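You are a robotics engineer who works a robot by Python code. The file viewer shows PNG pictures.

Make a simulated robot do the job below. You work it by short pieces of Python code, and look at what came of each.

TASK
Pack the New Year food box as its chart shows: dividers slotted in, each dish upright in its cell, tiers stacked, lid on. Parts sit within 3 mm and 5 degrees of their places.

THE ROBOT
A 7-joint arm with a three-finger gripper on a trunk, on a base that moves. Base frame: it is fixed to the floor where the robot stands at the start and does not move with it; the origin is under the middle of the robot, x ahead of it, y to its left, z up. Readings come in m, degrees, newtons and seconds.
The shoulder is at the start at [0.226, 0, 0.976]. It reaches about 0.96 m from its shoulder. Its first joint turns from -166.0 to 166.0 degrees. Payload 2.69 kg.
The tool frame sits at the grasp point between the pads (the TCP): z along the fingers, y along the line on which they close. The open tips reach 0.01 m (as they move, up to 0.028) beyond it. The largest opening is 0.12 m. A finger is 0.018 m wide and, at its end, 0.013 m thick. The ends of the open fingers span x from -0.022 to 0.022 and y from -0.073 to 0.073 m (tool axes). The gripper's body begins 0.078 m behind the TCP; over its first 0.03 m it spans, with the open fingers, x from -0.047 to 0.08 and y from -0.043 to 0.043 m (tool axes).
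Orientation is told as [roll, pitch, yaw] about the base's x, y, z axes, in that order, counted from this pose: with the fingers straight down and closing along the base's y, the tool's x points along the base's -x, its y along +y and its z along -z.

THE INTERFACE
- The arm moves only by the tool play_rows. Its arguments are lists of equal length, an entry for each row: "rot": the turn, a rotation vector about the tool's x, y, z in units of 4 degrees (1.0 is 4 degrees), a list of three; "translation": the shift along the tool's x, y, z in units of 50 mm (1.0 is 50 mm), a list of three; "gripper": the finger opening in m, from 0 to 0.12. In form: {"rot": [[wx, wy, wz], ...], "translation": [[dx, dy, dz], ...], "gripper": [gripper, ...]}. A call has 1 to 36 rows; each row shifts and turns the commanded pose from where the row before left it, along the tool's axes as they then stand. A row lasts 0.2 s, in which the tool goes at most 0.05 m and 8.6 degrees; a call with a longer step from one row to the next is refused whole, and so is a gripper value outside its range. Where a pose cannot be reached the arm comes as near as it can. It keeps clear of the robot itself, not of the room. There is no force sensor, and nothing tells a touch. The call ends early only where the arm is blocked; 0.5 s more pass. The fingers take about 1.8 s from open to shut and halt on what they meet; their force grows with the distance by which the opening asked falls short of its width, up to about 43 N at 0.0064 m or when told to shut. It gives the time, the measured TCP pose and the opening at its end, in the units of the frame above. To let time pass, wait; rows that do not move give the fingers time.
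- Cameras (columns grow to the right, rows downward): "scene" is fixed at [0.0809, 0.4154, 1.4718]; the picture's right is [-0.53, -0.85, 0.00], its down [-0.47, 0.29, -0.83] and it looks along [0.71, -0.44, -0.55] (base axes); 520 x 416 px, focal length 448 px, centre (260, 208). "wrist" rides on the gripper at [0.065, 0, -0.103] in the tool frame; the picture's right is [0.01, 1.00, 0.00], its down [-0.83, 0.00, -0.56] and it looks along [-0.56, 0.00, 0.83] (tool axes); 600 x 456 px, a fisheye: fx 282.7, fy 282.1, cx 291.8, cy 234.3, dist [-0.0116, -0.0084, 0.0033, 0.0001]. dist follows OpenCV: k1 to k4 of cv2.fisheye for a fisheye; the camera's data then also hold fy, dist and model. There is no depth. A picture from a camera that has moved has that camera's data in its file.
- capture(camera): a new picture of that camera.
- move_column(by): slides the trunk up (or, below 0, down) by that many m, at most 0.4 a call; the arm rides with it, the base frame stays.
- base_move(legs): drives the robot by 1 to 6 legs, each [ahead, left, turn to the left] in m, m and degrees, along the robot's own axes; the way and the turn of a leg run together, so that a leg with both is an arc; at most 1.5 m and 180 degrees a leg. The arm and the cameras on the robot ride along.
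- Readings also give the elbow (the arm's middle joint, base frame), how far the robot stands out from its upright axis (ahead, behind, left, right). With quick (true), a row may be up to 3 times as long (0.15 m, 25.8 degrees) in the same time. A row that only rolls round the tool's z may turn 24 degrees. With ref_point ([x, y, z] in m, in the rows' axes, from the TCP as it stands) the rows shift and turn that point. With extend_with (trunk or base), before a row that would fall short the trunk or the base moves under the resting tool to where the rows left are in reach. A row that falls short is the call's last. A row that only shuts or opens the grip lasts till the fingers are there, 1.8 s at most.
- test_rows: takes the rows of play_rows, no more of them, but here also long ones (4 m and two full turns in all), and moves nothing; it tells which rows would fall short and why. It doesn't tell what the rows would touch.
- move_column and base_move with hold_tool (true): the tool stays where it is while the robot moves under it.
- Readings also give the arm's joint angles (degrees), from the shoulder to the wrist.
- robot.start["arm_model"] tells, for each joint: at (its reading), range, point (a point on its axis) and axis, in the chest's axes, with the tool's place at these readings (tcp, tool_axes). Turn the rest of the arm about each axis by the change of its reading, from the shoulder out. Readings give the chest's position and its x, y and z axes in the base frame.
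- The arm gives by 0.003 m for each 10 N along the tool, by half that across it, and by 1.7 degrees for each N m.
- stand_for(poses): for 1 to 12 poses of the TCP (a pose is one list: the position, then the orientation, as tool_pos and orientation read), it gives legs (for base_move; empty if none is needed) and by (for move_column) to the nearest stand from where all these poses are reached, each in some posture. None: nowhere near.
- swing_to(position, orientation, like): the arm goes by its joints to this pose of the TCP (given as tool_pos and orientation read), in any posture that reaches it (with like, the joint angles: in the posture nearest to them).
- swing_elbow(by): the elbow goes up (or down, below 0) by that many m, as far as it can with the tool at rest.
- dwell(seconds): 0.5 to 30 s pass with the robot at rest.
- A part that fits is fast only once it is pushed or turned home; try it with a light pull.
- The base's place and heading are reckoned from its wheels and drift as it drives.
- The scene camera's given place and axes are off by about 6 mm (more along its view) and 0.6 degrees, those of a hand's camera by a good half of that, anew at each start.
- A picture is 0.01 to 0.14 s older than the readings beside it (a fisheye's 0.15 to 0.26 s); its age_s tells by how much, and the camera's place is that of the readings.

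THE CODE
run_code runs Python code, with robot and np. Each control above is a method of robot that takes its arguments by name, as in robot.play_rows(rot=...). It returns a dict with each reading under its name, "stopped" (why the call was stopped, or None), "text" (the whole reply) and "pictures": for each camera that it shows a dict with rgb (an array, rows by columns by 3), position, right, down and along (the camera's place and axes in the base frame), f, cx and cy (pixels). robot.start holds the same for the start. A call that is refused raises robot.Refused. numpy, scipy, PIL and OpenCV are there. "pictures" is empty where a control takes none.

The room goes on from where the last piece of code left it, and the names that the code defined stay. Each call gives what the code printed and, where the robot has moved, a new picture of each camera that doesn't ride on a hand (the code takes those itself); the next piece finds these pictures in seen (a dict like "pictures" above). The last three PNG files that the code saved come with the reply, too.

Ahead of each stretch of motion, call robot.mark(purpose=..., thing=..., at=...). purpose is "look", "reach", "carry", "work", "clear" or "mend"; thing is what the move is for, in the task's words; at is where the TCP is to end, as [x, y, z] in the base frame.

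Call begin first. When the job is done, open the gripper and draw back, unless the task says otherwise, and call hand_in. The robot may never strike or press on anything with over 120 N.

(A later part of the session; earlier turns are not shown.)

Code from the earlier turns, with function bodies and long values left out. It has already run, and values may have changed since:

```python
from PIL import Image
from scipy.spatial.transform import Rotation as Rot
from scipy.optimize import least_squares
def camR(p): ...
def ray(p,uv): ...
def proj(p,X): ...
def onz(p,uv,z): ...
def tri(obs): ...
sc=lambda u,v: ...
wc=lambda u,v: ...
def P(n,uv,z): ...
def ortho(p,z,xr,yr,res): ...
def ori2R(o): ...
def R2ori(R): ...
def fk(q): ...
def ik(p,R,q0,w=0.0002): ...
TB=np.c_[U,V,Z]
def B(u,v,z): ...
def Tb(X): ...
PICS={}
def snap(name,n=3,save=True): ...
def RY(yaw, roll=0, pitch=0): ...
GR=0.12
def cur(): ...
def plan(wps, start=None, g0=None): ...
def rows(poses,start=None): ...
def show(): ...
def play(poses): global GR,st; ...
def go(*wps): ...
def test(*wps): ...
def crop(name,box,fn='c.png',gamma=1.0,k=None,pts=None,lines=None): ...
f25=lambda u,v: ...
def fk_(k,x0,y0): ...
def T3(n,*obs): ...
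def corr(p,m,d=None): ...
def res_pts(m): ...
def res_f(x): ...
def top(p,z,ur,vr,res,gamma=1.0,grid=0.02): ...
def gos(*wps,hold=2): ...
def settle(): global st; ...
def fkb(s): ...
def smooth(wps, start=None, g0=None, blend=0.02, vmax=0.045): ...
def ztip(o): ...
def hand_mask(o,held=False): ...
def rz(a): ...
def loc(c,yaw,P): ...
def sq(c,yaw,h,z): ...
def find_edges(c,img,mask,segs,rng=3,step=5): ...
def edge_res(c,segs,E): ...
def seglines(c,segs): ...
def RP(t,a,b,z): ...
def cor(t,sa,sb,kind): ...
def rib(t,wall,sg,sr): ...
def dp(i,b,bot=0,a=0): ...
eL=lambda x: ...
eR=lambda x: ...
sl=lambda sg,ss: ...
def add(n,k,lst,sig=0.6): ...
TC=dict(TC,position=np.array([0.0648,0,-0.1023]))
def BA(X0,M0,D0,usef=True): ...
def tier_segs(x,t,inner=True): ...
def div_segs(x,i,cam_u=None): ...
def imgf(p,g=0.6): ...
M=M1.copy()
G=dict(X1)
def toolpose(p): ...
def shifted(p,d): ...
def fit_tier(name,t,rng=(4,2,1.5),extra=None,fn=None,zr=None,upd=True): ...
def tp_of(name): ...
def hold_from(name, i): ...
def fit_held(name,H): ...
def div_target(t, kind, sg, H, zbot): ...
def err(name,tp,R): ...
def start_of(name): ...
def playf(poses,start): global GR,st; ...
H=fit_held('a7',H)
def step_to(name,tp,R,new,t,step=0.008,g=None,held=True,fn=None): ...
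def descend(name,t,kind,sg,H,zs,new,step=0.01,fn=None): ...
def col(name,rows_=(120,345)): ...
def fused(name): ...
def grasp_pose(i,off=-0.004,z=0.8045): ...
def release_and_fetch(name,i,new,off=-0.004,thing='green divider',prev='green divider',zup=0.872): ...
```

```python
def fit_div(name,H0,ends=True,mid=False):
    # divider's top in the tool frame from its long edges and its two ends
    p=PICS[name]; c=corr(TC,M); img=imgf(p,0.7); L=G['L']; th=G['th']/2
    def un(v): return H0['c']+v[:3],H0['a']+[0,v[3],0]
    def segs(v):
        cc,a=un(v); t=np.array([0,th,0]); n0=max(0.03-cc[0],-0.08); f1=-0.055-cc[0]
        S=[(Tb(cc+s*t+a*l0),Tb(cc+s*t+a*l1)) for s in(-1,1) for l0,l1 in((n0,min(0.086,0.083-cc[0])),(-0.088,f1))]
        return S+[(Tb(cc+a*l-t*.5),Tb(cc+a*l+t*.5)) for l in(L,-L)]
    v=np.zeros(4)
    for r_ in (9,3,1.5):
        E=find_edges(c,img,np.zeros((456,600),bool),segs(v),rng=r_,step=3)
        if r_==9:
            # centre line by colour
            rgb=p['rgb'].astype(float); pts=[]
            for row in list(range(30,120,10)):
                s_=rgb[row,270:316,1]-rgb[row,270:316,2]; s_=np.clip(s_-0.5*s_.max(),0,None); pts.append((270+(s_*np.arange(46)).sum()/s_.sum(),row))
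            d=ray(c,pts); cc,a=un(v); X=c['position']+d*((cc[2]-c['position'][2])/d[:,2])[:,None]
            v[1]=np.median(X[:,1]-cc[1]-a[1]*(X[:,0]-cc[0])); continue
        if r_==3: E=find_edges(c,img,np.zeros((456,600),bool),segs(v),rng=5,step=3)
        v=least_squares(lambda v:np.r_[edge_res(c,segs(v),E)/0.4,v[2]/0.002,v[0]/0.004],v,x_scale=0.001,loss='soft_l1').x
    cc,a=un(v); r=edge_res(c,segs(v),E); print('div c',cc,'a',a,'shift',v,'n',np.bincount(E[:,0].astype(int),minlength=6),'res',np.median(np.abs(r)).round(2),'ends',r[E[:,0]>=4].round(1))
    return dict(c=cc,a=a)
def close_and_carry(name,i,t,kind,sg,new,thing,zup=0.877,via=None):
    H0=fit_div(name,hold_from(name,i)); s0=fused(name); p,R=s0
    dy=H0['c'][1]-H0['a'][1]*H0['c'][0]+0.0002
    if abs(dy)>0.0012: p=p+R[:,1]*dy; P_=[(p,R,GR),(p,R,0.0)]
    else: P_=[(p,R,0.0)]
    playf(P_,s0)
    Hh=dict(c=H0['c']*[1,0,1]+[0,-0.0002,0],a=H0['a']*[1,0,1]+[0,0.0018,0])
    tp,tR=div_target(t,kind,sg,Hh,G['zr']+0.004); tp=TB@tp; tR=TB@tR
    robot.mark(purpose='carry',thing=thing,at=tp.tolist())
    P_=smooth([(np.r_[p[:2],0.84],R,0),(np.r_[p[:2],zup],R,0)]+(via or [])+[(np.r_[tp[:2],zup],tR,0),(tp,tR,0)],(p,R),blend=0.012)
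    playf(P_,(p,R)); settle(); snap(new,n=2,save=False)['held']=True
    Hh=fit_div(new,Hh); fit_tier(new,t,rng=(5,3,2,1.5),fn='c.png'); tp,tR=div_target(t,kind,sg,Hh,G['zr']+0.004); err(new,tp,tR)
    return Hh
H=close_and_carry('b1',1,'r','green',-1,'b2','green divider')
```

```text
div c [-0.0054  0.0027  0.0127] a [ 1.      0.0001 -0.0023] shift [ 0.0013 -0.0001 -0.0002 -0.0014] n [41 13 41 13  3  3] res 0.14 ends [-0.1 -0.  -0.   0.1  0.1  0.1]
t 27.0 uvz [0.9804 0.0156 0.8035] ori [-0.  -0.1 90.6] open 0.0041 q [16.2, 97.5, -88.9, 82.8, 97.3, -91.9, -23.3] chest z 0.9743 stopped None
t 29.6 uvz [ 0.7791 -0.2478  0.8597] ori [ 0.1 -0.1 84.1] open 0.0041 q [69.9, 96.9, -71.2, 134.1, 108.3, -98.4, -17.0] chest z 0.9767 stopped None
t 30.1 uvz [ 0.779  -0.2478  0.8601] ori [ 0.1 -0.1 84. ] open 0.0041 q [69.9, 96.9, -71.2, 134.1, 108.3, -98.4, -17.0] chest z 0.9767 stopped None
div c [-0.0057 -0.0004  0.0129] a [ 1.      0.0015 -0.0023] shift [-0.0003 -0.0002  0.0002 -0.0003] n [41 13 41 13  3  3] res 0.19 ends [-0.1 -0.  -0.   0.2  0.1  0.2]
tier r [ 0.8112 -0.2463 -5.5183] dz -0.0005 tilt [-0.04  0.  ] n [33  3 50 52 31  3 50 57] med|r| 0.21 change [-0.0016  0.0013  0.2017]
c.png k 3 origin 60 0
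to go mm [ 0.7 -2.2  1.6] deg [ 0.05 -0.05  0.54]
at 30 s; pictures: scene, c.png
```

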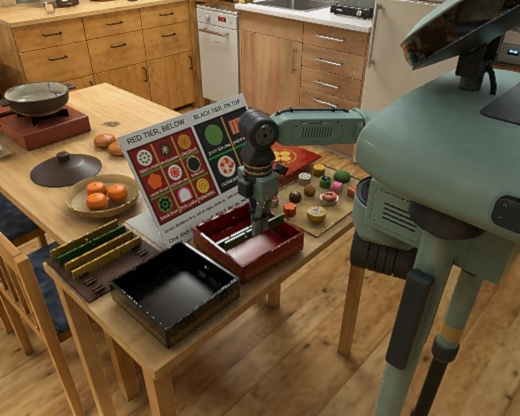

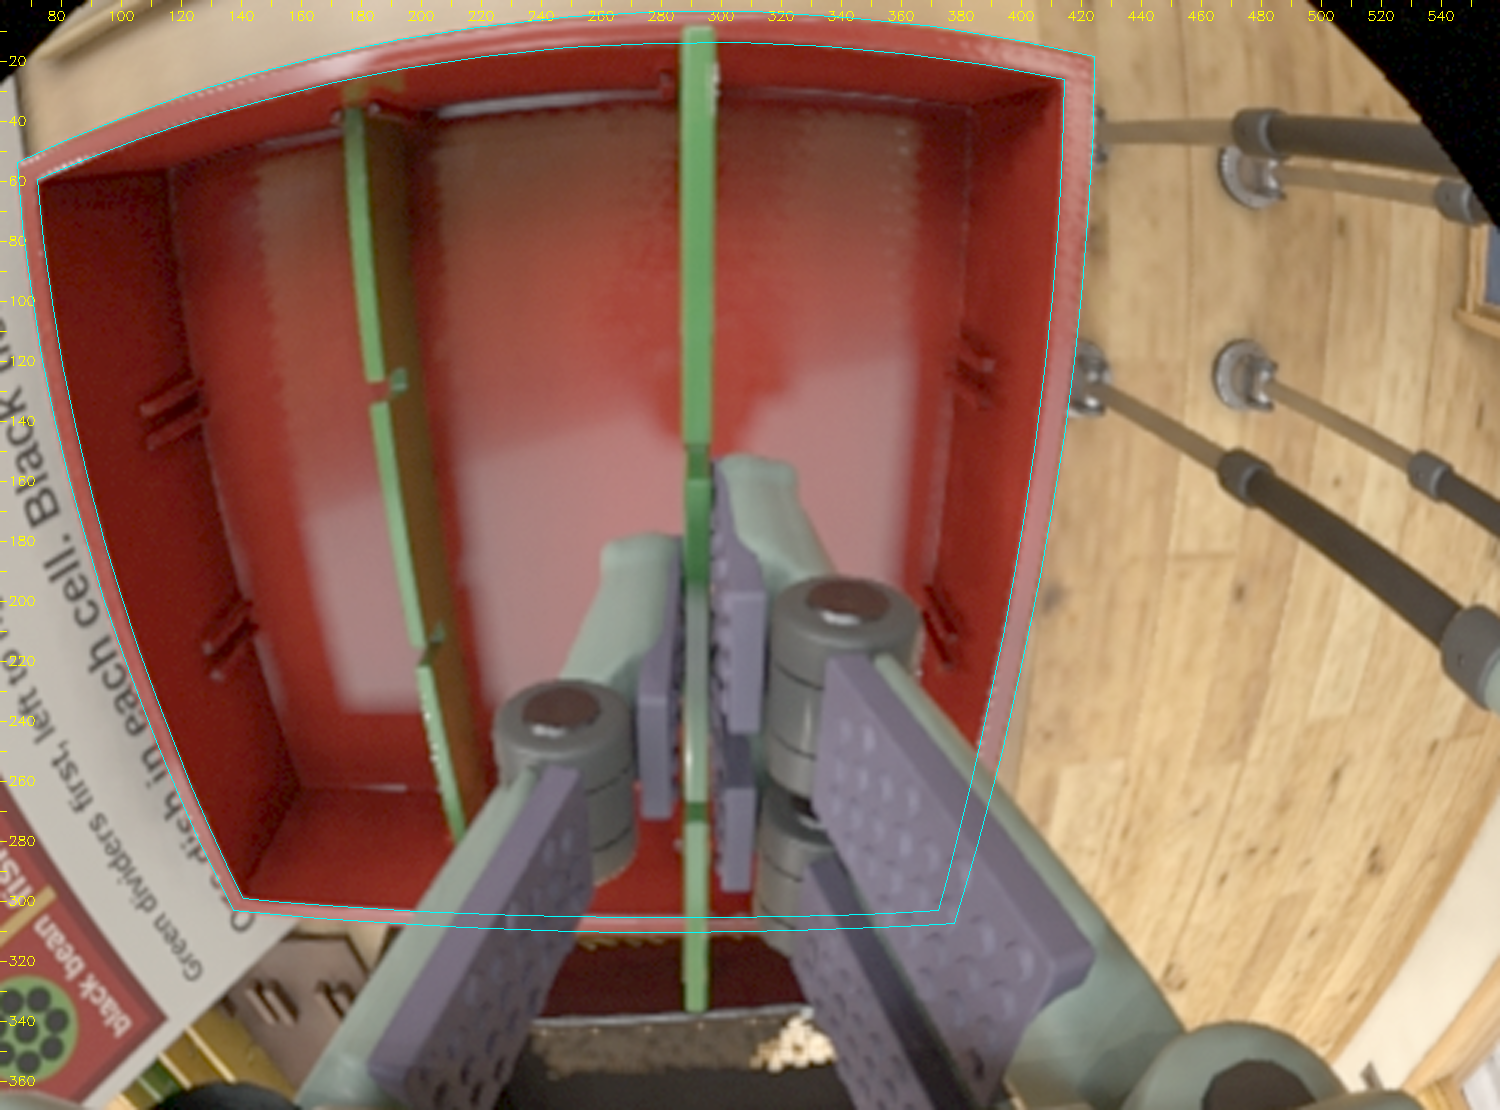

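```python
def descend(name,t,kind,sg,H,zs,new,step=0.01,fn=None,hold=1):
    s0=start_of(name); P_=[]; s=s0
    for j,z in enumerate(zs):
        tp,R=div_target(t,kind,sg,H,z); P_+=plan([(TB@tp,TB@R,GR,step)],s); s=P_[-1][:2]
        if j==0 and len(zs)>1: P_+=[P_[-1]]*hold
    playf(P_,s0); settle(); snap(new,n=2,save=False)['held']=True
    H2=fit_div(new,H); fit_tier(new,t,rng=(3,2,1.5),fn=fn); tp,R=div_target(t,kind,sg,H,zs[-1]); err(new,tp,R); return H2
descend('b2','r','green',-1,H,[G['zr']+0.002,0.7985],'b3',fn='c.png');
```

```text
t 31.6 uvz [ 0.7803 -0.2515  0.8372] ori [ 0.1 -0.1 84.5] open 0.0041 q [70.4, 94.9, -74.2, 135.2, 104.9, -97.4, -17.7] chest z 0.9767 stopped None
t 32.1 uvz [ 0.7804 -0.2515  0.8368] ori [ 0.1 -0.1 84.5] open 0.0041 q [70.4, 94.9, -74.3, 135.2, 104.8, -97.4, -17.7] chest z 0.9767 stopped None
div c [-0.0058 -0.0004  0.0122] a [ 1.      0.002  -0.0023] shift [-0.0001  0.     -0.0007  0.0005] n [41 13 41 13  3  3] res 0.23 ends [-0.1 -0.  -0.   0.2  0.1  0.1]
tier r [ 0.8122 -0.2473 -5.5025] dz -0.0006 tilt [-0.09 -0.01] n [32  4 54 34 30  3 54 58] med|r| 0.20 change [ 0.0009 -0.001   0.0158]
c.png k 3 origin 60 0
to go mm [-0.2  0.2 -0.4] deg [ 0.01 -0.15  0.08]
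at 32 s; pictures: scene, c.png
```

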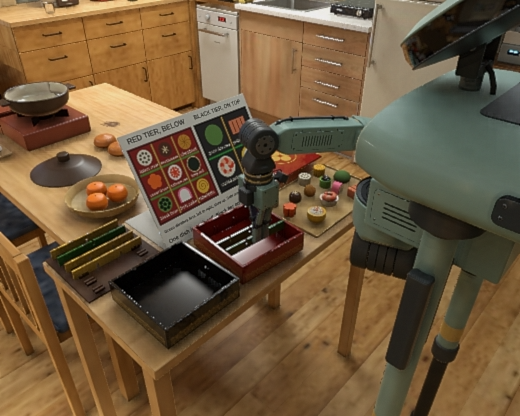

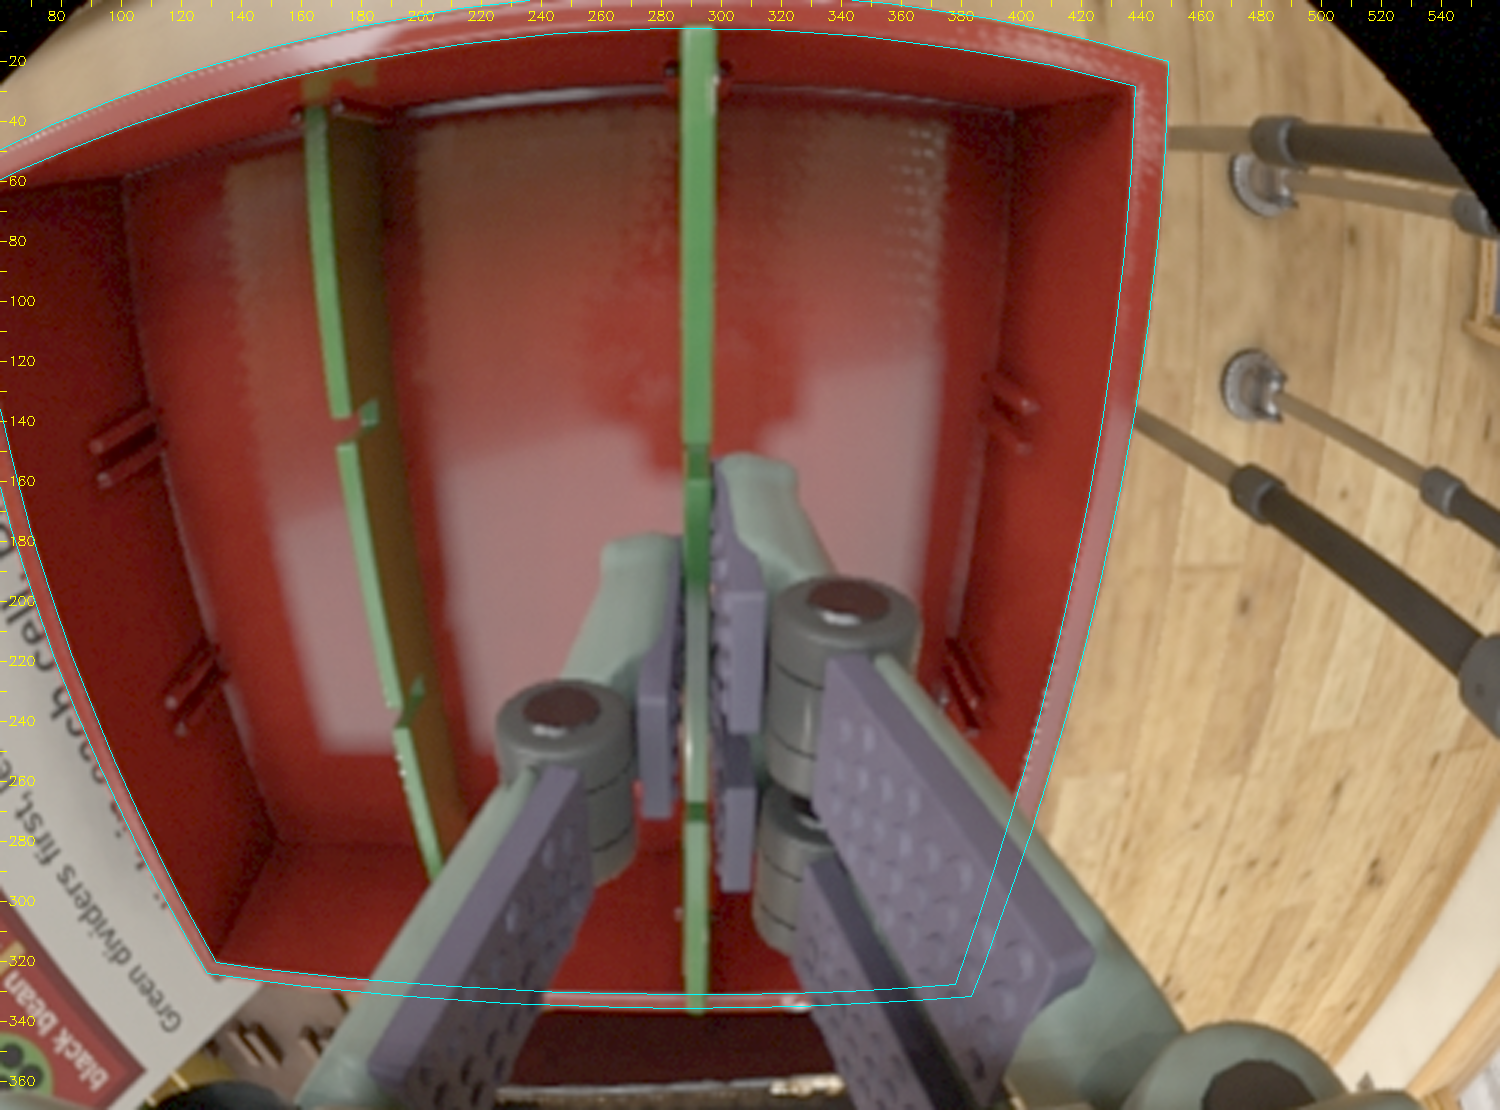

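```python
descend('b3','r','green',-1,H,[0.7690],'b4',fn='c.png');
```

```text
t 33.1 uvz [ 0.7795 -0.2485  0.8078] ori [ 0.1 -0.1 84.6] open 0.0041 q [70.7, 93.3, -78.9, 136.5, 100.5, -95.1, -17.6] chest z 0.978 stopped None
t 33.6 uvz [ 0.7792 -0.2485  0.8077] ori [ 0.1 -0.1 84.5] open 0.0041 q [70.7, 93.3, -78.9, 136.6, 100.5, -95.1, -17.5] chest z 0.9779 stopped None
div c [-0.0058 -0.0003  0.0127] a [ 1.      0.0017 -0.0023] shift [-0.0001  0.0001 -0.0002  0.0002] n [41 13 41 13  3  3] res 0.28 ends [-0.2 -0.1  0.   0.3  0.3  0.3]
tier r [ 0.812  -0.2474 -5.6046] dz 0.0003 tilt [-0.02 -0.01] n [31  0 47  4 29  0 52 18] med|r| 0.27 change [-0.0002 -0.0001 -0.102 ]
c.png k 3 origin 60 0
to go mm [-0.  -0.6 -1.3] deg [ 0.01 -0.06 -0.13]
at 34 s; pictures: scene, c.png
```

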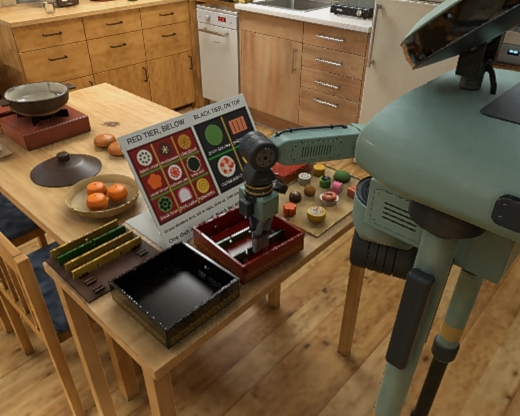

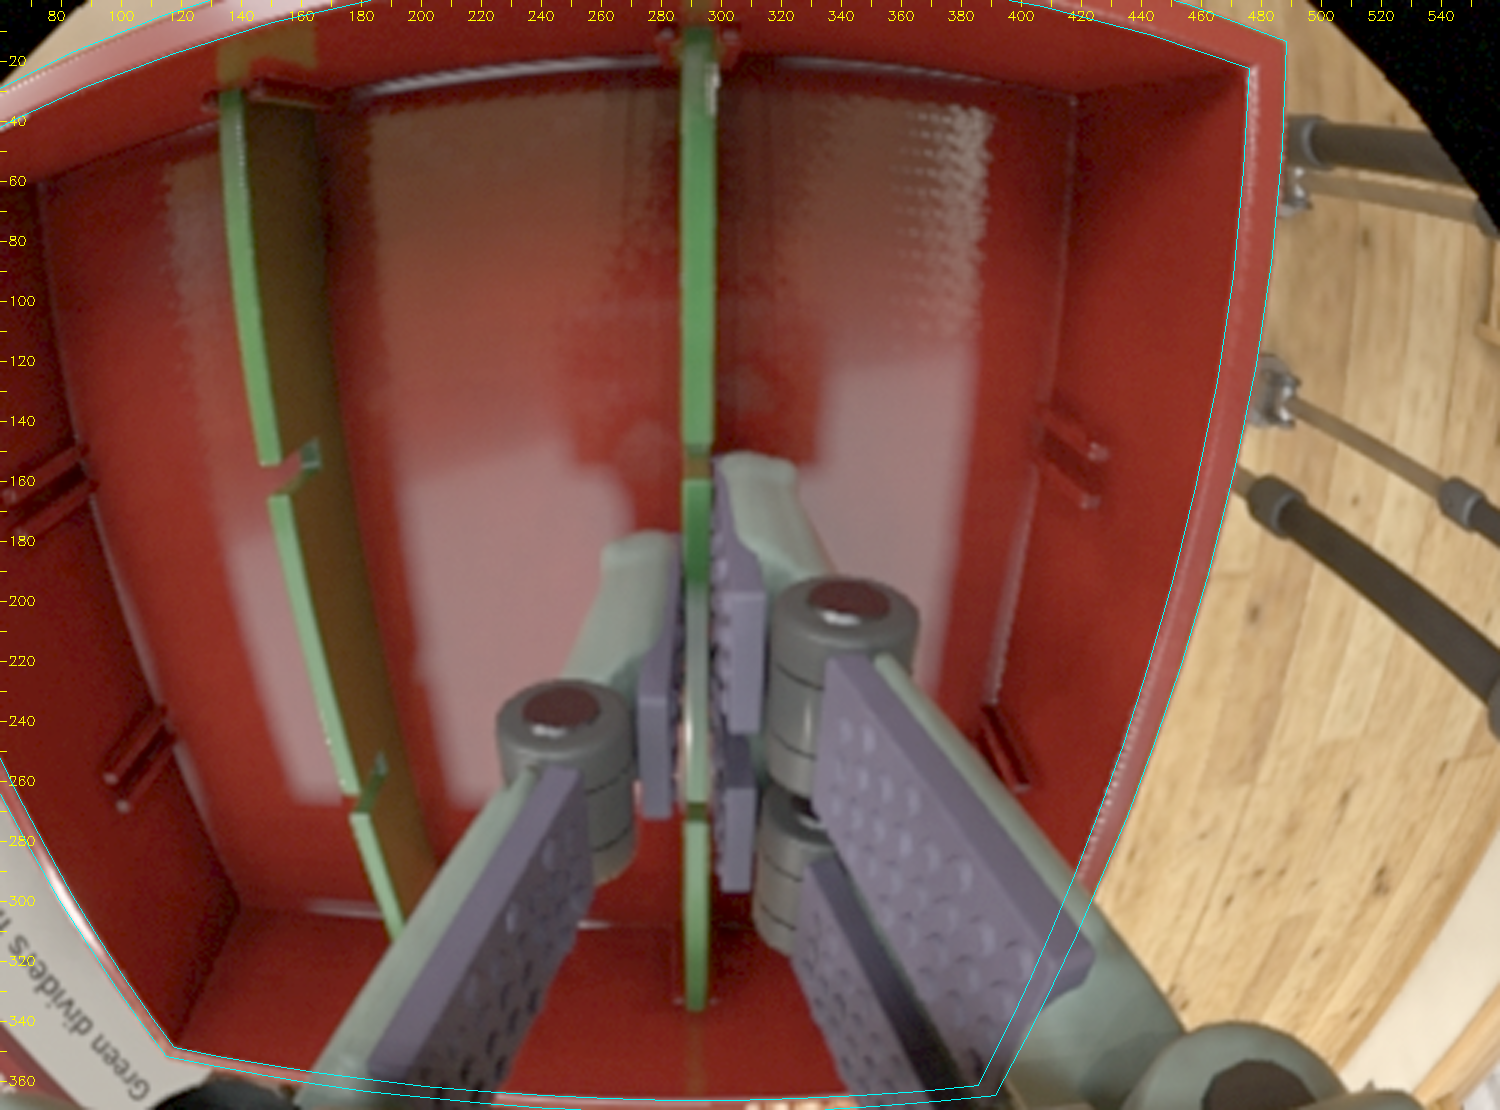

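```python
def green_segs(t,sg,v,slots=(-1,1),x=None):
    x=x or G; a0=sg*x['g']+v[0]; b0=v[1]; z=x['zf']+x['hd']+v[3]; th=x['th']/2; L=x['L']; sw=x['sw']/2
    T=lambda a,b:loc((x[t+'u'],x[t+'v']),x[t+'y'],[a0+a+v[2]*b,b0+b,z])
    cuts=[-L+0.006]+[s*x['g']+e*(sw+0.002) for s in slots for e in(-1,1)]+[L-0.006]
    S=[(T(s*th,cuts[j]),T(s*th,cuts[j+1])) for s in(-1,1) for j in range(0,len(cuts),2)]
    return S+[(T(-th*.5,s*x['g']+e*sw),T(th*.5,s*x['g']+e*sw)) for s in slots for e in(-1,1)]
def fit_green(name,t,sg,slots=(-1,1),mask=None,v0=None):
    p=PICS[name]; c=corr(p,M,p.get('d')); rgb=p['rgb'].astype(np.float32); img=imgf(p,0.8)
    mask=hand_mask(p['open'],p.get('held',False)) if mask is None else mask; v=np.zeros(4) if v0 is None else np.array(v0,float)
    for r_ in (3,2,1.5):
        E=find_edges(c,img,mask,green_segs(t,sg,v,slots),rng=r_,step=4)
        v=least_squares(lambda v:np.r_[edge_res(c,green_segs(t,sg,v,slots),E)/0.4,v[3]/0.0003,v[1]/0.003],v,x_scale=0.001,loss='soft_l1').x
    r=edge_res(c,green_segs(t,sg,v,slots),E); n0=2*(len(slots)+1)
    print(name,'green',sg,'across %.1f along %.1f yaw %.2f dz %.1f'%(v[0]*1e3,v[1]*1e3,np.degrees(v[2]),v[3]*1e3),np.bincount(E[:,0].astype(int)),r[E[:,0]>=n0].round(1)); return v
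fit_green('b4','r',1); fit_green('b4','r',-1,mask=np.zeros((456,600),bool))
keep=dict(G)
for n in('b2','b3'):
    fit_tier(n,'r',rng=(3,2,1.5)); fit_green(n,'r',1)
G.update(keep)
```

```text
b4 green 1 across 0.6 along 0.6 yaw -0.16 dz 0.1 [27 23  0 26 23  0  3  3  3] [-0.   0.   0.  -0.3 -0.3 -0.2  0.6  0.6  0.5]
b4 green -1 across -0.1 along 0.4 yaw -0.14 dz 0.8 [30 22 13 30 24 13  3  3  3  3] [-0.1 -0.1 -0.1  0.   0.   0.   0.3  0.2  0.2  0.  -0.1 -0.2]
tier r [ 0.8112 -0.2463 -5.5222] dz -0.0005 tilt [-0.04  0.  ] n [33  3 50 52 31  3 50 57] med|r| 0.20 change [-0.0008  0.0011  0.0823]
b2 green 1 across 0.7 along 0.3 yaw 0.03 dz 0.0 [19 19  1 19 19  3  3  3  3  3] [ 0.3  0.2  0.2 -0.7 -0.7 -0.6  0.2 -0.1 -0.4  0.3  0.3  0.3]
tier r [ 0.8122 -0.2473 -5.5025] dz -0.0006 tilt [-0.09 -0.01] n [32  4 54 34 30  3 54 58] med|r| 0.20 change [ 0.0009 -0.0009  0.0197]
b3 green 1 across 0.8 along 0.5 yaw 0.09 dz -0.1 [22 20  0 22 20  1  3  3  3  3] [-0.  -0.  -0.1 -0.1 -0.   0.1 -0.1 -0.3 -0.3  0.3  0.3  0.4]
at 34 s; pictures: none, as the robot has not moved
```

```python
G['ru'],G['rv'],G['ry']=0.8122,-0.2473,-5.6
release_and_fetch('b4',4,'c1')
H0=fit_div('c1',hold_from('c1',4))
```

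```text
t 34.1 uvz [ 0.7793 -0.2486  0.8077] ori [ 0.1 -0.1 84.5] open 0.02 q [70.7, 93.3, -78.9, 136.6, 100.5, -95.1, -17.5] chest z 0.9779 stopped None
t 37.5 uvz [1.0855 0.0188 0.8052] ori [-0.5  0.  90.5] open 0.02 q [3.4, 95.7, -89.6, 50.5, 93.8, -93.6, -43.0] chest z 0.9791 stopped None
t 38.0 uvz [1.0855 0.0188 0.8055] ori [-0.5 -0.1 90.5] open 0.02 q [3.4, 95.7, -89.6, 50.5, 93.8, -93.6, -43.0] chest z 0.9792 stopped None
div c [-0.0036 -0.0002  0.0147] a [ 1.      0.0002 -0.0012] shift [ 0.0004  0.0005 -0.0005 -0.0005] n [42 12 42 12  3  3] res 0.11 ends [-0.   0.  -0.   0.1  0.1  0.1]
at 38 s; pictures: scene, w.png
```

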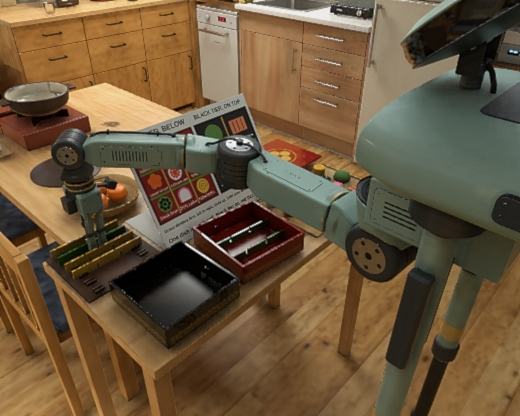

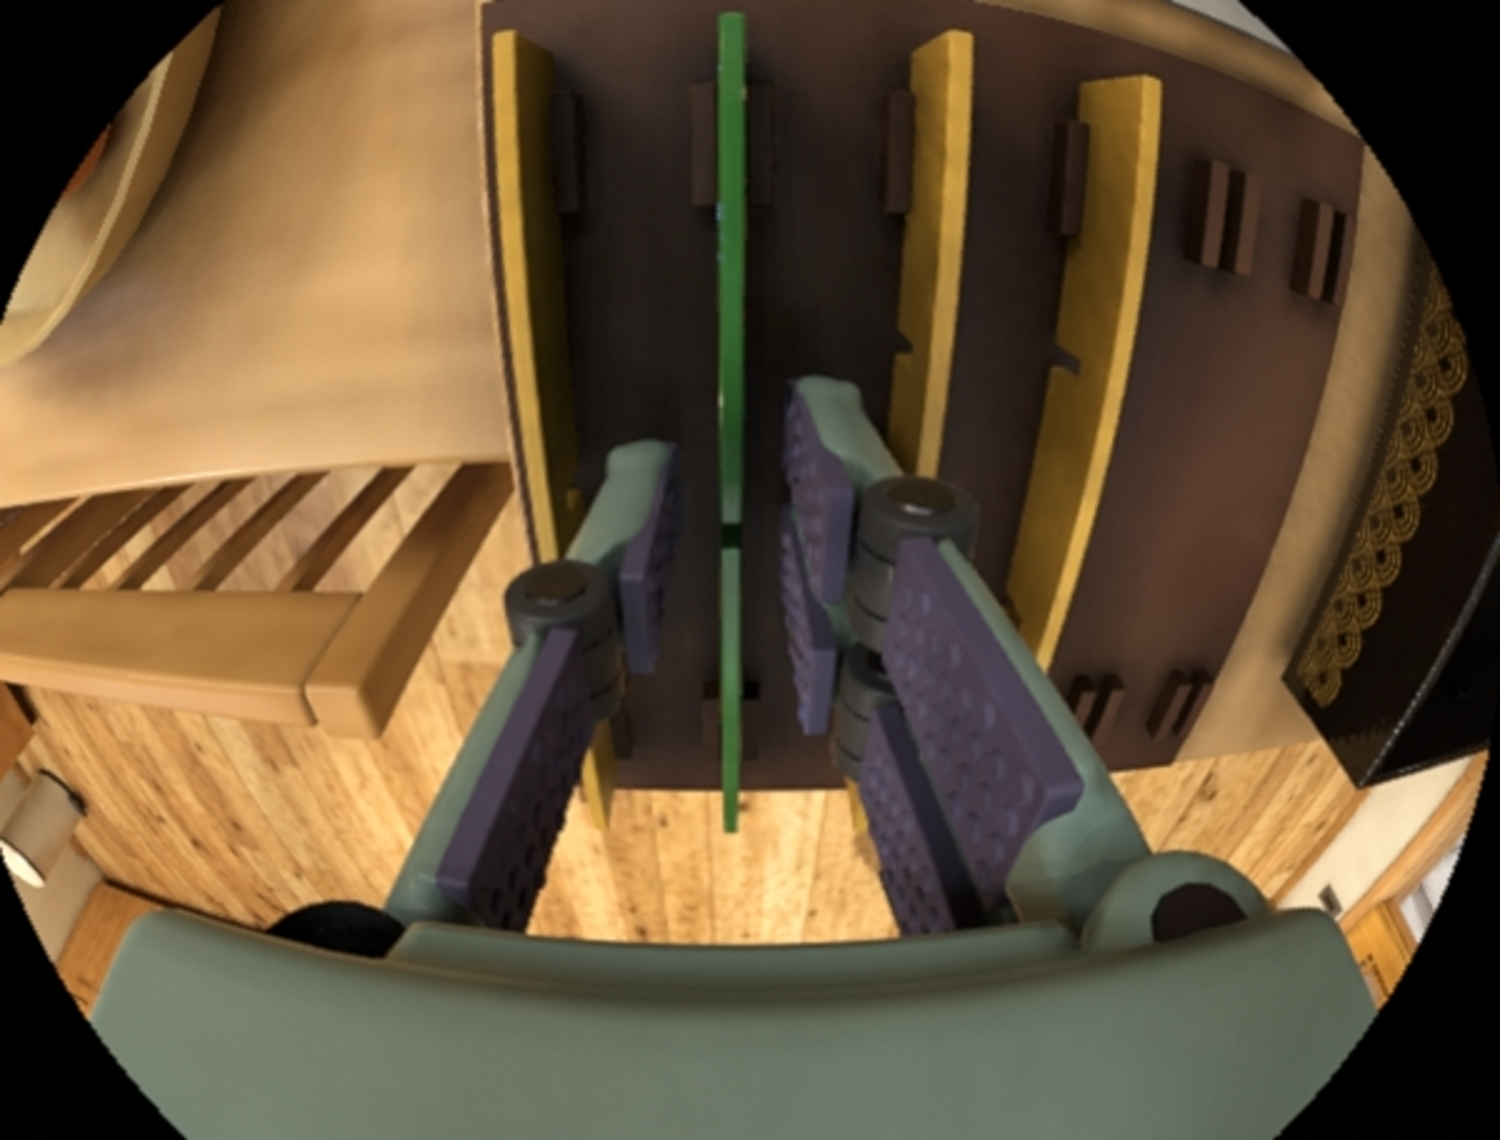

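```python
for n,p in PICS.items():
    a,R=toolpose(p); print(n,np.round((Tb(p['tp'])-a)*1e3,1),np.degrees(Rot.from_matrix(TB.T@ori2R(p['to'])@R.T).as_rotvec()).round(2))
H=close_and_carry('c1',4,'b','green',0,'c2','green divider',zup=0.872)
```

```text
a1 [-0.1 -0.3 -0.2] [-0.07  0.07  0.01]
a2 [-1.4  1.1 -0.3] [-0.   -0.06  0.08]
a3 [-0.7 -1.   0. ] [ 0.14  0.03 -0.02]
a4 [ 0.3 -0.8  0.2] [-0.05 -0.06 -0.07]
a4b [ 0.3 -0.8  0.2] [-0.05 -0.06 -0.07]
a4c [ 0.4 -0.9  0.2] [-0.06 -0.05 -0.15]
a5 [-0.2  2.   0.8] [-0.11 -0.11 -0.21]
a5c [-0.2  1.9  0.9] [-0.03 -0.17 -0.21]
a6 [-0.8 -0.5  0.2] [-0.12 -0.12 -0.13]
a7 [ 0.4  1.  -0.3] [-0.02  0.03  0.04]
a8 [ 2.4 -0.4  1.3] [ 0.01 -0.06 -0.15]
a9 [ 0.2 -0.8 -0.5] [ 0.18 -0.04 -0.04]
a10 [-1.  -0.6 -0.6] [ 0.04 -0.1  -0.1 ]
a11 [-1.2  0.2 -1.4] [-0.13 -0.12 -0.13]
b1 [-0.   0.5  1.7] [-0.03 -0.04 -0.06]
b2 [ 0.3 -1.1  0.9] [-0.01  0.07 -0.03]
b3 [-0.2 -1.6 -0.7] [-0.1  -0.04 -0.01]
b4 [-0.9  0.8 -0.2] [-0.04  0.03 -0.11]
c1 [ 1.7  0.1 -0.2] [ 0.03 -0.1  -0.12]
div c [-0.0036 -0.0002  0.0147] a [ 1.      0.0002 -0.0012] shift [ 0.0004  0.0005 -0.0005 -0.0005] n [42 12 42 12  3  3] res 0.11 ends [-0.   0.  -0.   0.1  0.1  0.1]
t 39.2 uvz [1.0855 0.0188 0.8055] ori [-0.5 -0.1 90.5] open 0.0041 q [3.4, 95.7, -89.6, 50.5, 93.8, -93.6, -43.0] chest z 0.9792 stopped None
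t 41.6 uvz [ 0.8018 -0.0179  0.8614] ori [-0.2  0.1 91.1] open 0.0041 q [29.0, 102.3, -77.8, 118.8, 106.5, -94.5, 1.0] chest z 0.9758 stopped None
t 42.1 uvz [ 0.8018 -0.0177  0.8614] ori [-0.1  0.  91.1] open 0.0041 q [28.9, 102.3, -77.8, 118.7, 106.5, -94.5, 0.9] chest z 0.9759 stopped None
div c [-0.0036 -0.0003  0.0145] a [ 1.      0.0001 -0.0012] shift [-0.     -0.0001 -0.0002 -0.0017] n [42 12 42 12  3  3] res 0.21 ends [-0.1 -0.  -0.   0.2  0.2  0.2]
tier b [ 0.8013 -0.0119  0.5467] dz -0.0013 tilt [-0.03 -0.02] n [38  1 50 57 36  1 48 57] med|r| 0.27 change [ 0.0003  0.0008 -0.1576]
c.png k 3 origin 60 0
to go mm [-0.2  1.6  0.5] deg [ 0.11  0.19 -0.59]
at 42 s; pictures: scene, c.png
```

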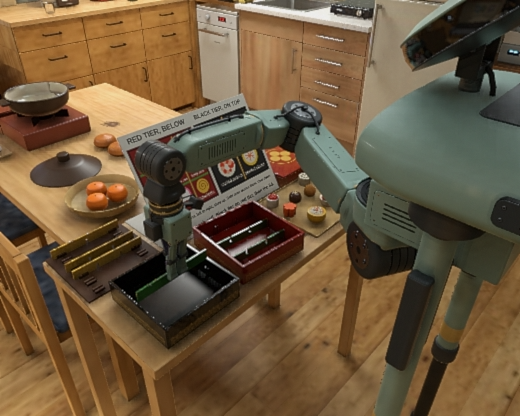

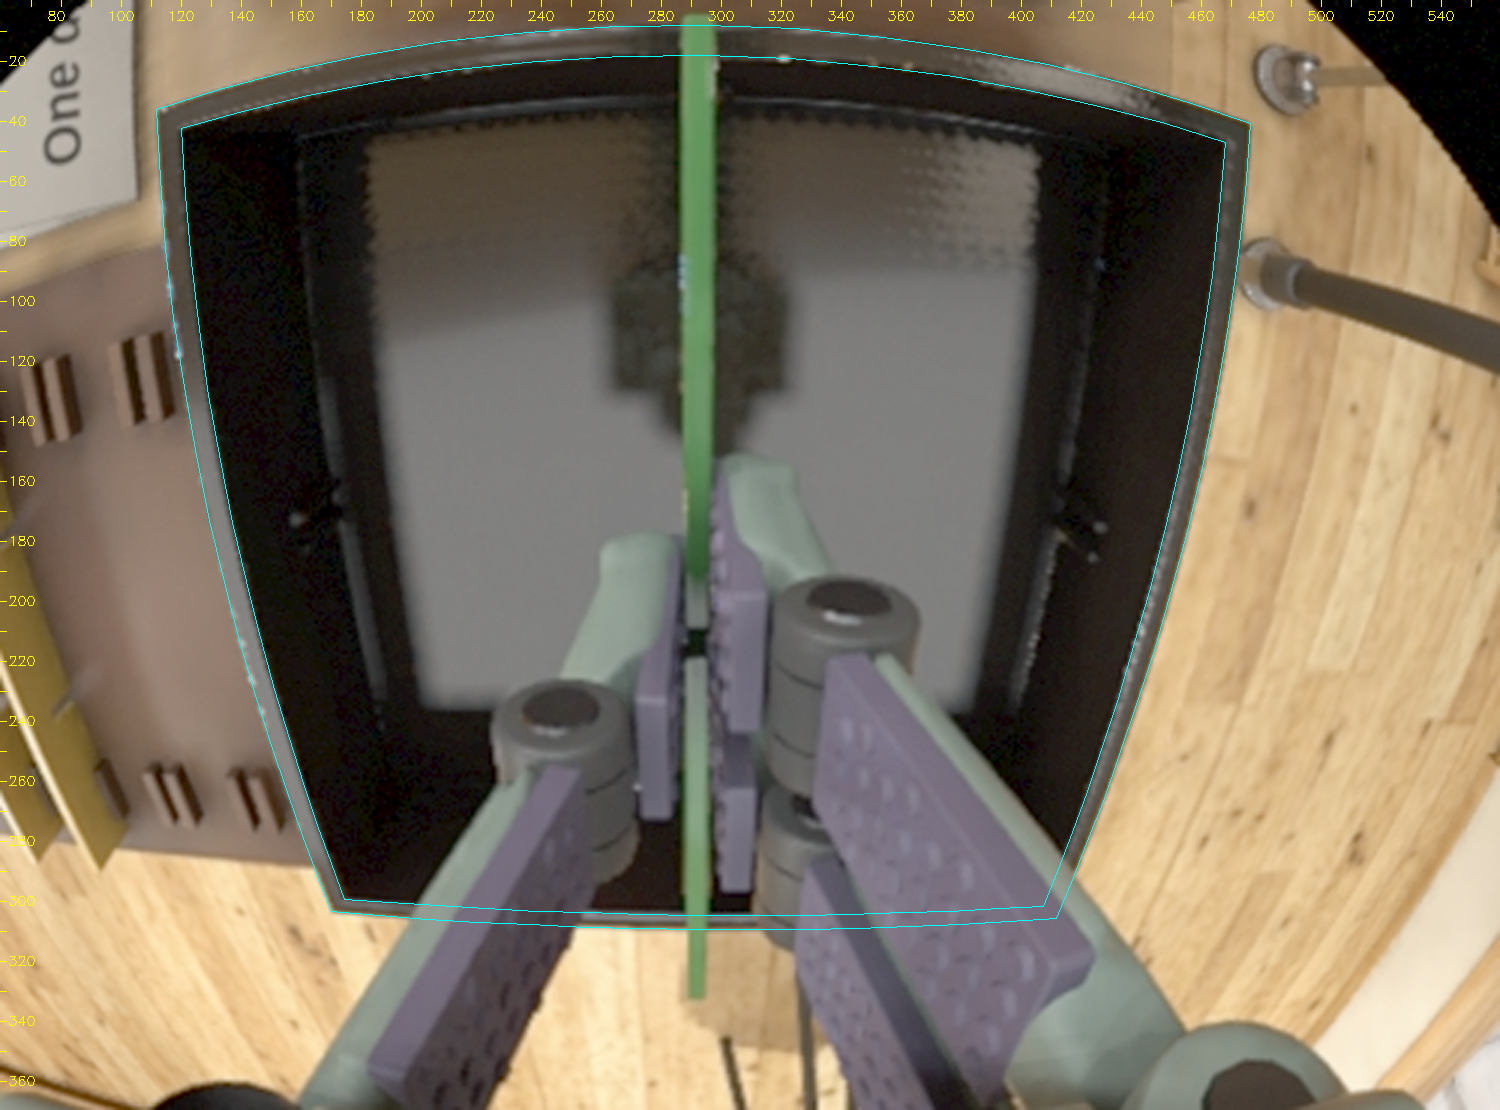

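```python
descend('c2','b','green',0,H,[G['zr']+0.002,0.7985],'c3',fn='c.png');
```

```text
t 43.5 uvz [ 0.7995 -0.0151  0.8383] ori [ 0.1 -0.2 90.3] open 0.0041 q [28.8, 100.6, -80.9, 119.8, 103.7, -92.3, 2.3] chest z 0.9795 stopped None
t 44.0 uvz [ 0.7996 -0.0152  0.8385] ori [ 0.1 -0.2 90.2] open 0.0041 q [28.8, 100.6, -80.9, 119.8, 103.7, -92.3, 2.3] chest z 0.9795 stopped None
div c [-0.0036 -0.0003  0.0145] a [ 1.      0.0006 -0.0012] shift [ 0.0001 -0.      0.      0.0005] n [42 12 42 12  3  3] res 0.23 ends [-0.1 -0.1 -0.   0.2  0.2  0.2]
tier b [ 0.8017 -0.0115  0.5374] dz -0.0002 tilt [-0.06 -0.03] n [42  3 54 31 39  2 51 57] med|r| 0.28 change [ 0.0004  0.0004 -0.0093]
c.png k 3 origin 60 0
to go mm [ 0.3 -0.  -0.2] deg [-0.15 -0.    0.19]
at 44 s; pictures: scene, c.png
```

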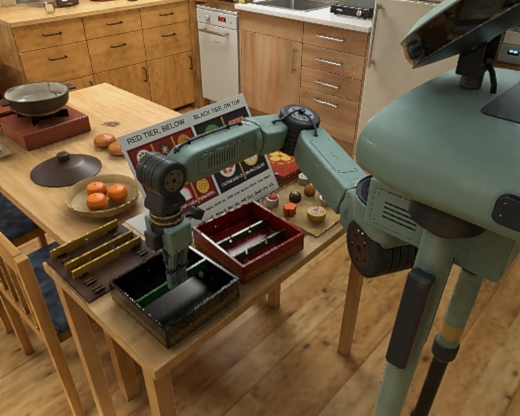

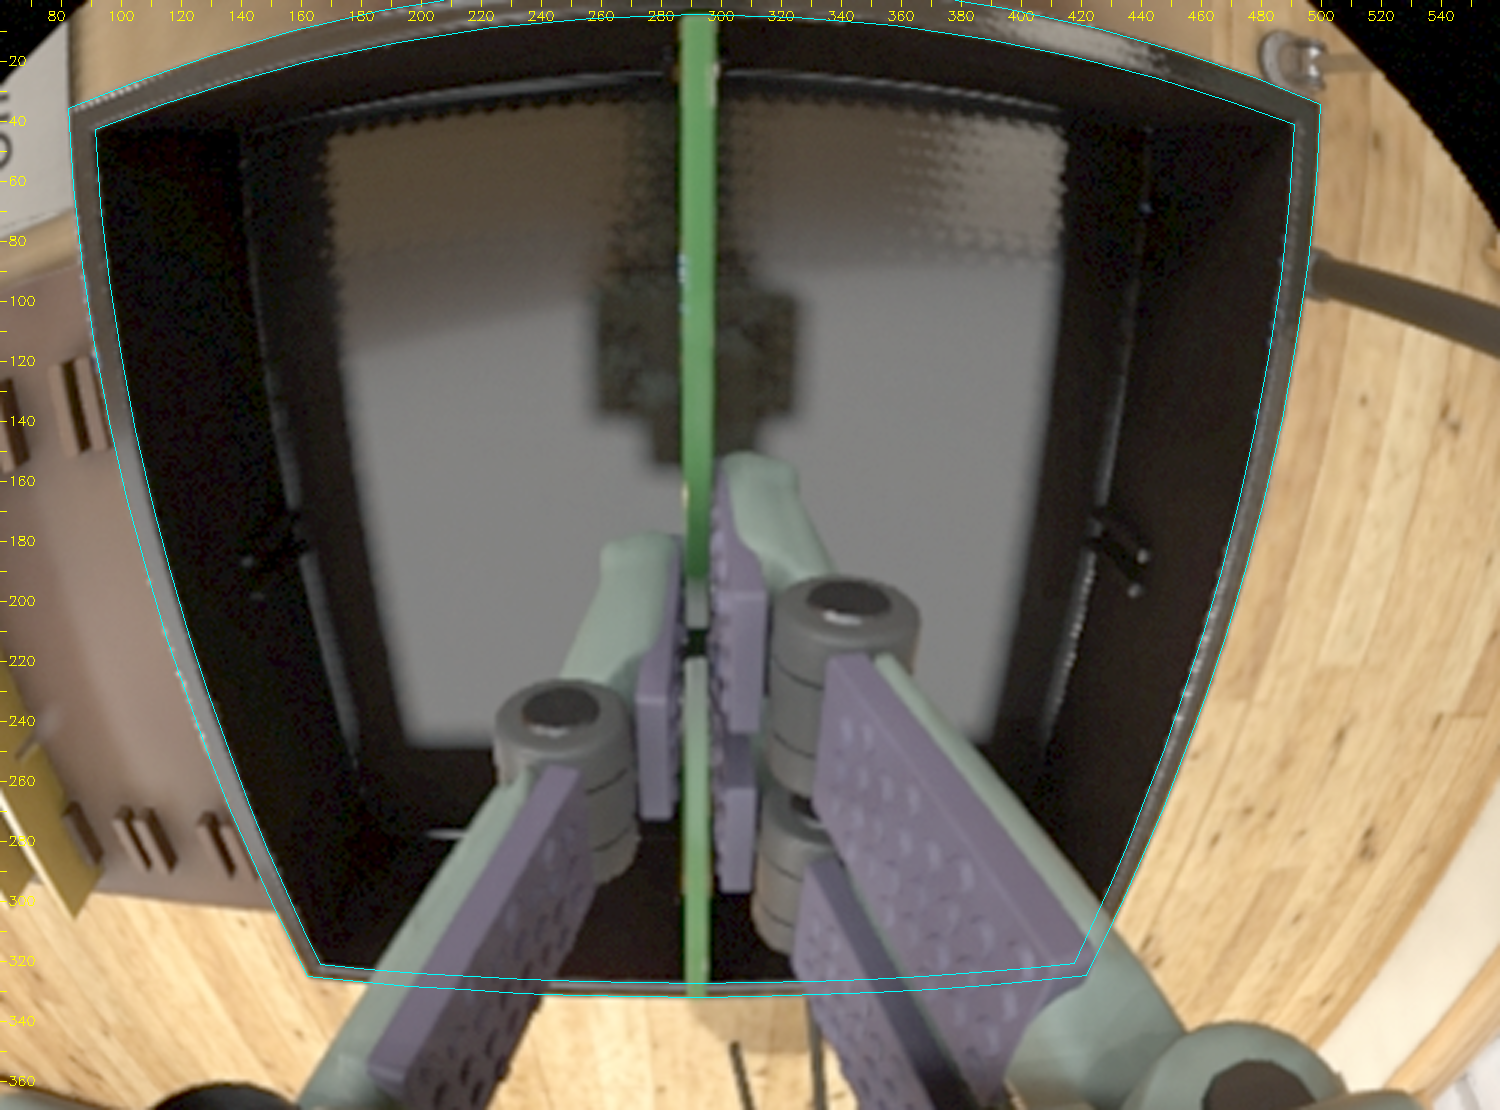

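```python
descend('c3','b','green',0,H,[0.7690],'c4',fn='c.png');
```

```text
t 45.1 uvz [ 0.8004 -0.0145  0.81  ] ori [ 0.3 -0.1 90.3] open 0.0041 q [28.6, 99.9, -84.0, 120.4, 101.9, -90.1, 2.3] chest z 0.9715 stopped None
t 45.6 uvz [ 0.8005 -0.0144  0.81  ] ori [ 0.3 -0.1 90.3] open 0.0041 q [28.6, 99.8, -84.0, 120.4, 101.8, -90.0, 2.3] chest z 0.972 stopped None
div c [-0.0038 -0.0002  0.0142] a [ 1.     -0.0004 -0.0012] shift [-0.0002  0.     -0.0003 -0.0004] n [42 12 42 12  3  3] res 0.24 ends [-0.1 -0.1 -0.1  0.2  0.2  0.2]
tier b [ 0.8004 -0.0119  0.3871] dz 0.0000 tilt [-0.03 -0.02] n [37  0 48  1 38  0 50 23] med|r| 0.25 change [-0.0014 -0.0004 -0.1503]
c.png k 3 origin 60 0
to go mm [ 0.1 -0.2 -1.2] deg [ 0.   -0.35  0.01]
at 46 s; pictures: scene, c.png
```

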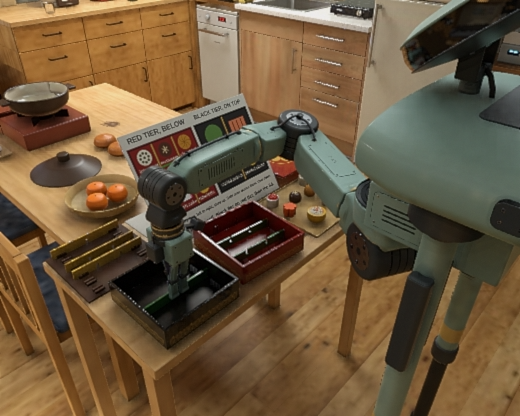

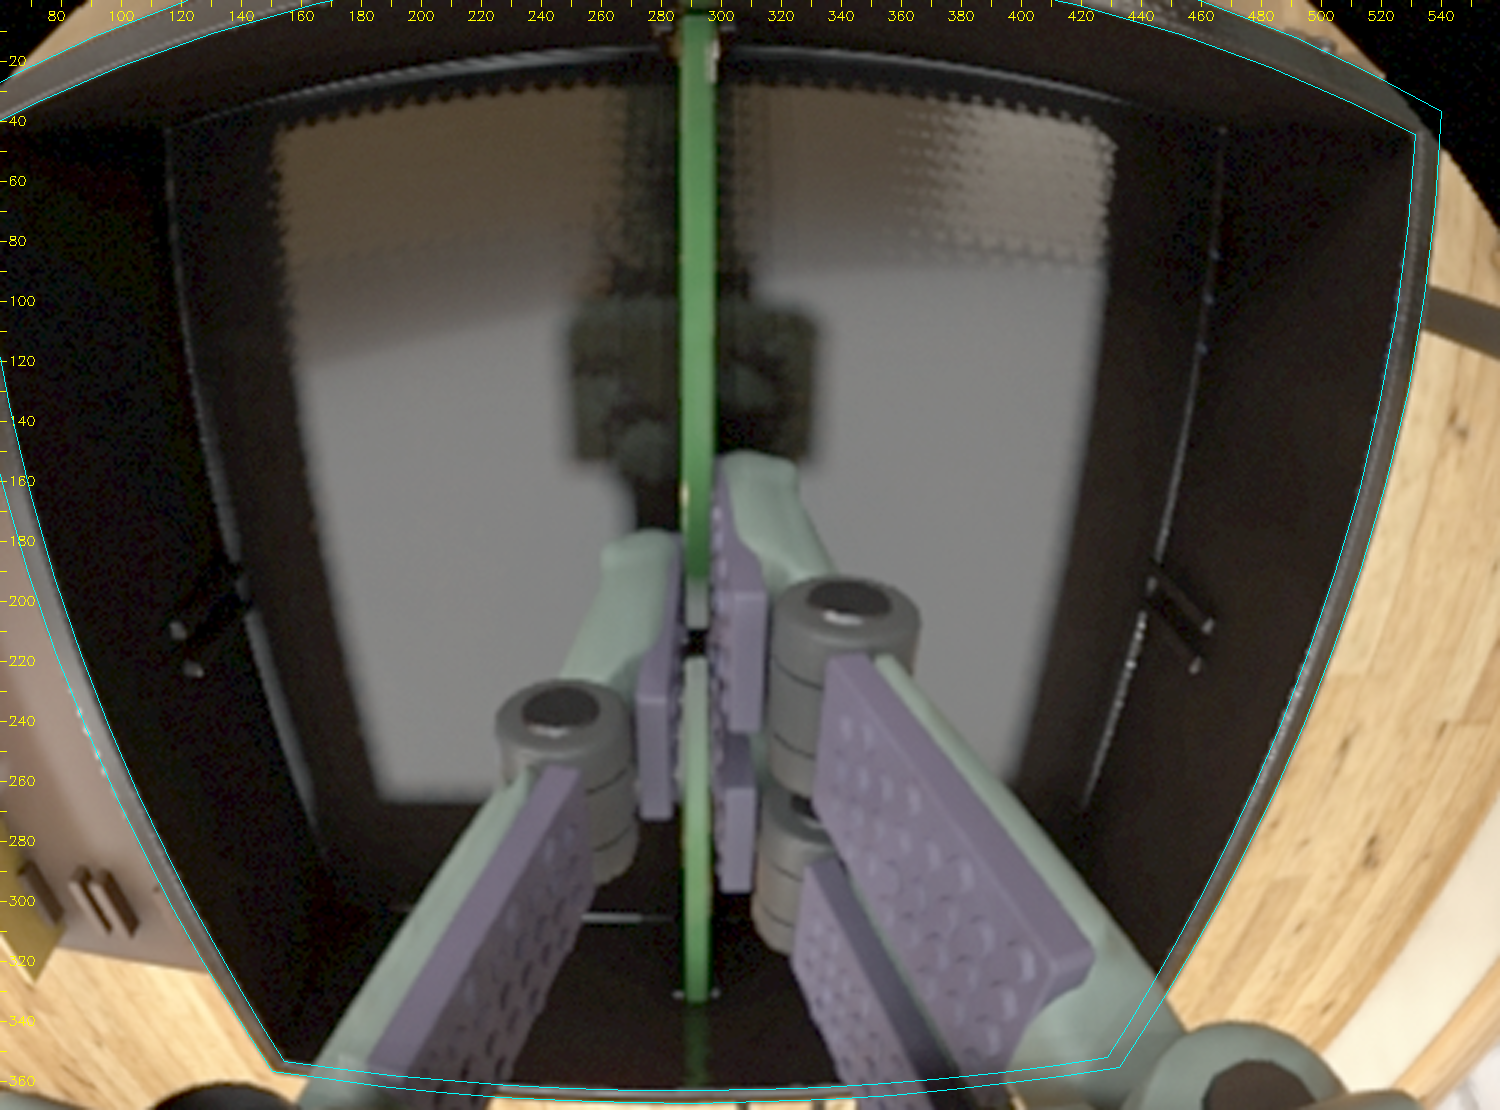

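```python
G['bu'],G['bv'],G['by']=0.8010,-0.0120,0.5
release_and_fetch('c4',2,'d1',off=-0.0035,thing='gold divider',zup=0.868)
H0=fit_div('d1',hold_from('d1',2))
```

```text
t 46.2 uvz [ 0.8004 -0.0143  0.8099] ori [ 0.3 -0.1 90.3] open 0.0202 q [28.7, 99.8, -84.0, 120.5, 101.8, -90.0, 2.3] chest z 0.972 stopped None
t 48.6 uvz [1.0146 0.0182 0.8036] ori [-0.2  0.1 90.4] open 0.0202 q [12.5, 97.2, -89.3, 73.4, 96.6, -92.7, -29.0] chest z 0.973 stopped None
t 49.1 uvz [1.0144 0.0186 0.8034] ori [-0.2  0.1 90.4] open 0.0202 q [12.5, 97.1, -89.3, 73.4, 96.6, -92.7, -29.0] chest z 0.9731 stopped None
div c [ 0.0021 -0.0003  0.0086] a [ 1.     -0.0014  0.0003] shift [ 0.0049  0.0001 -0.0042 -0.0006] n [45 10 45 10  0  3] res 0.07 ends [0. 0. 0.]
at 49 s; pictures: scene, w.png
```

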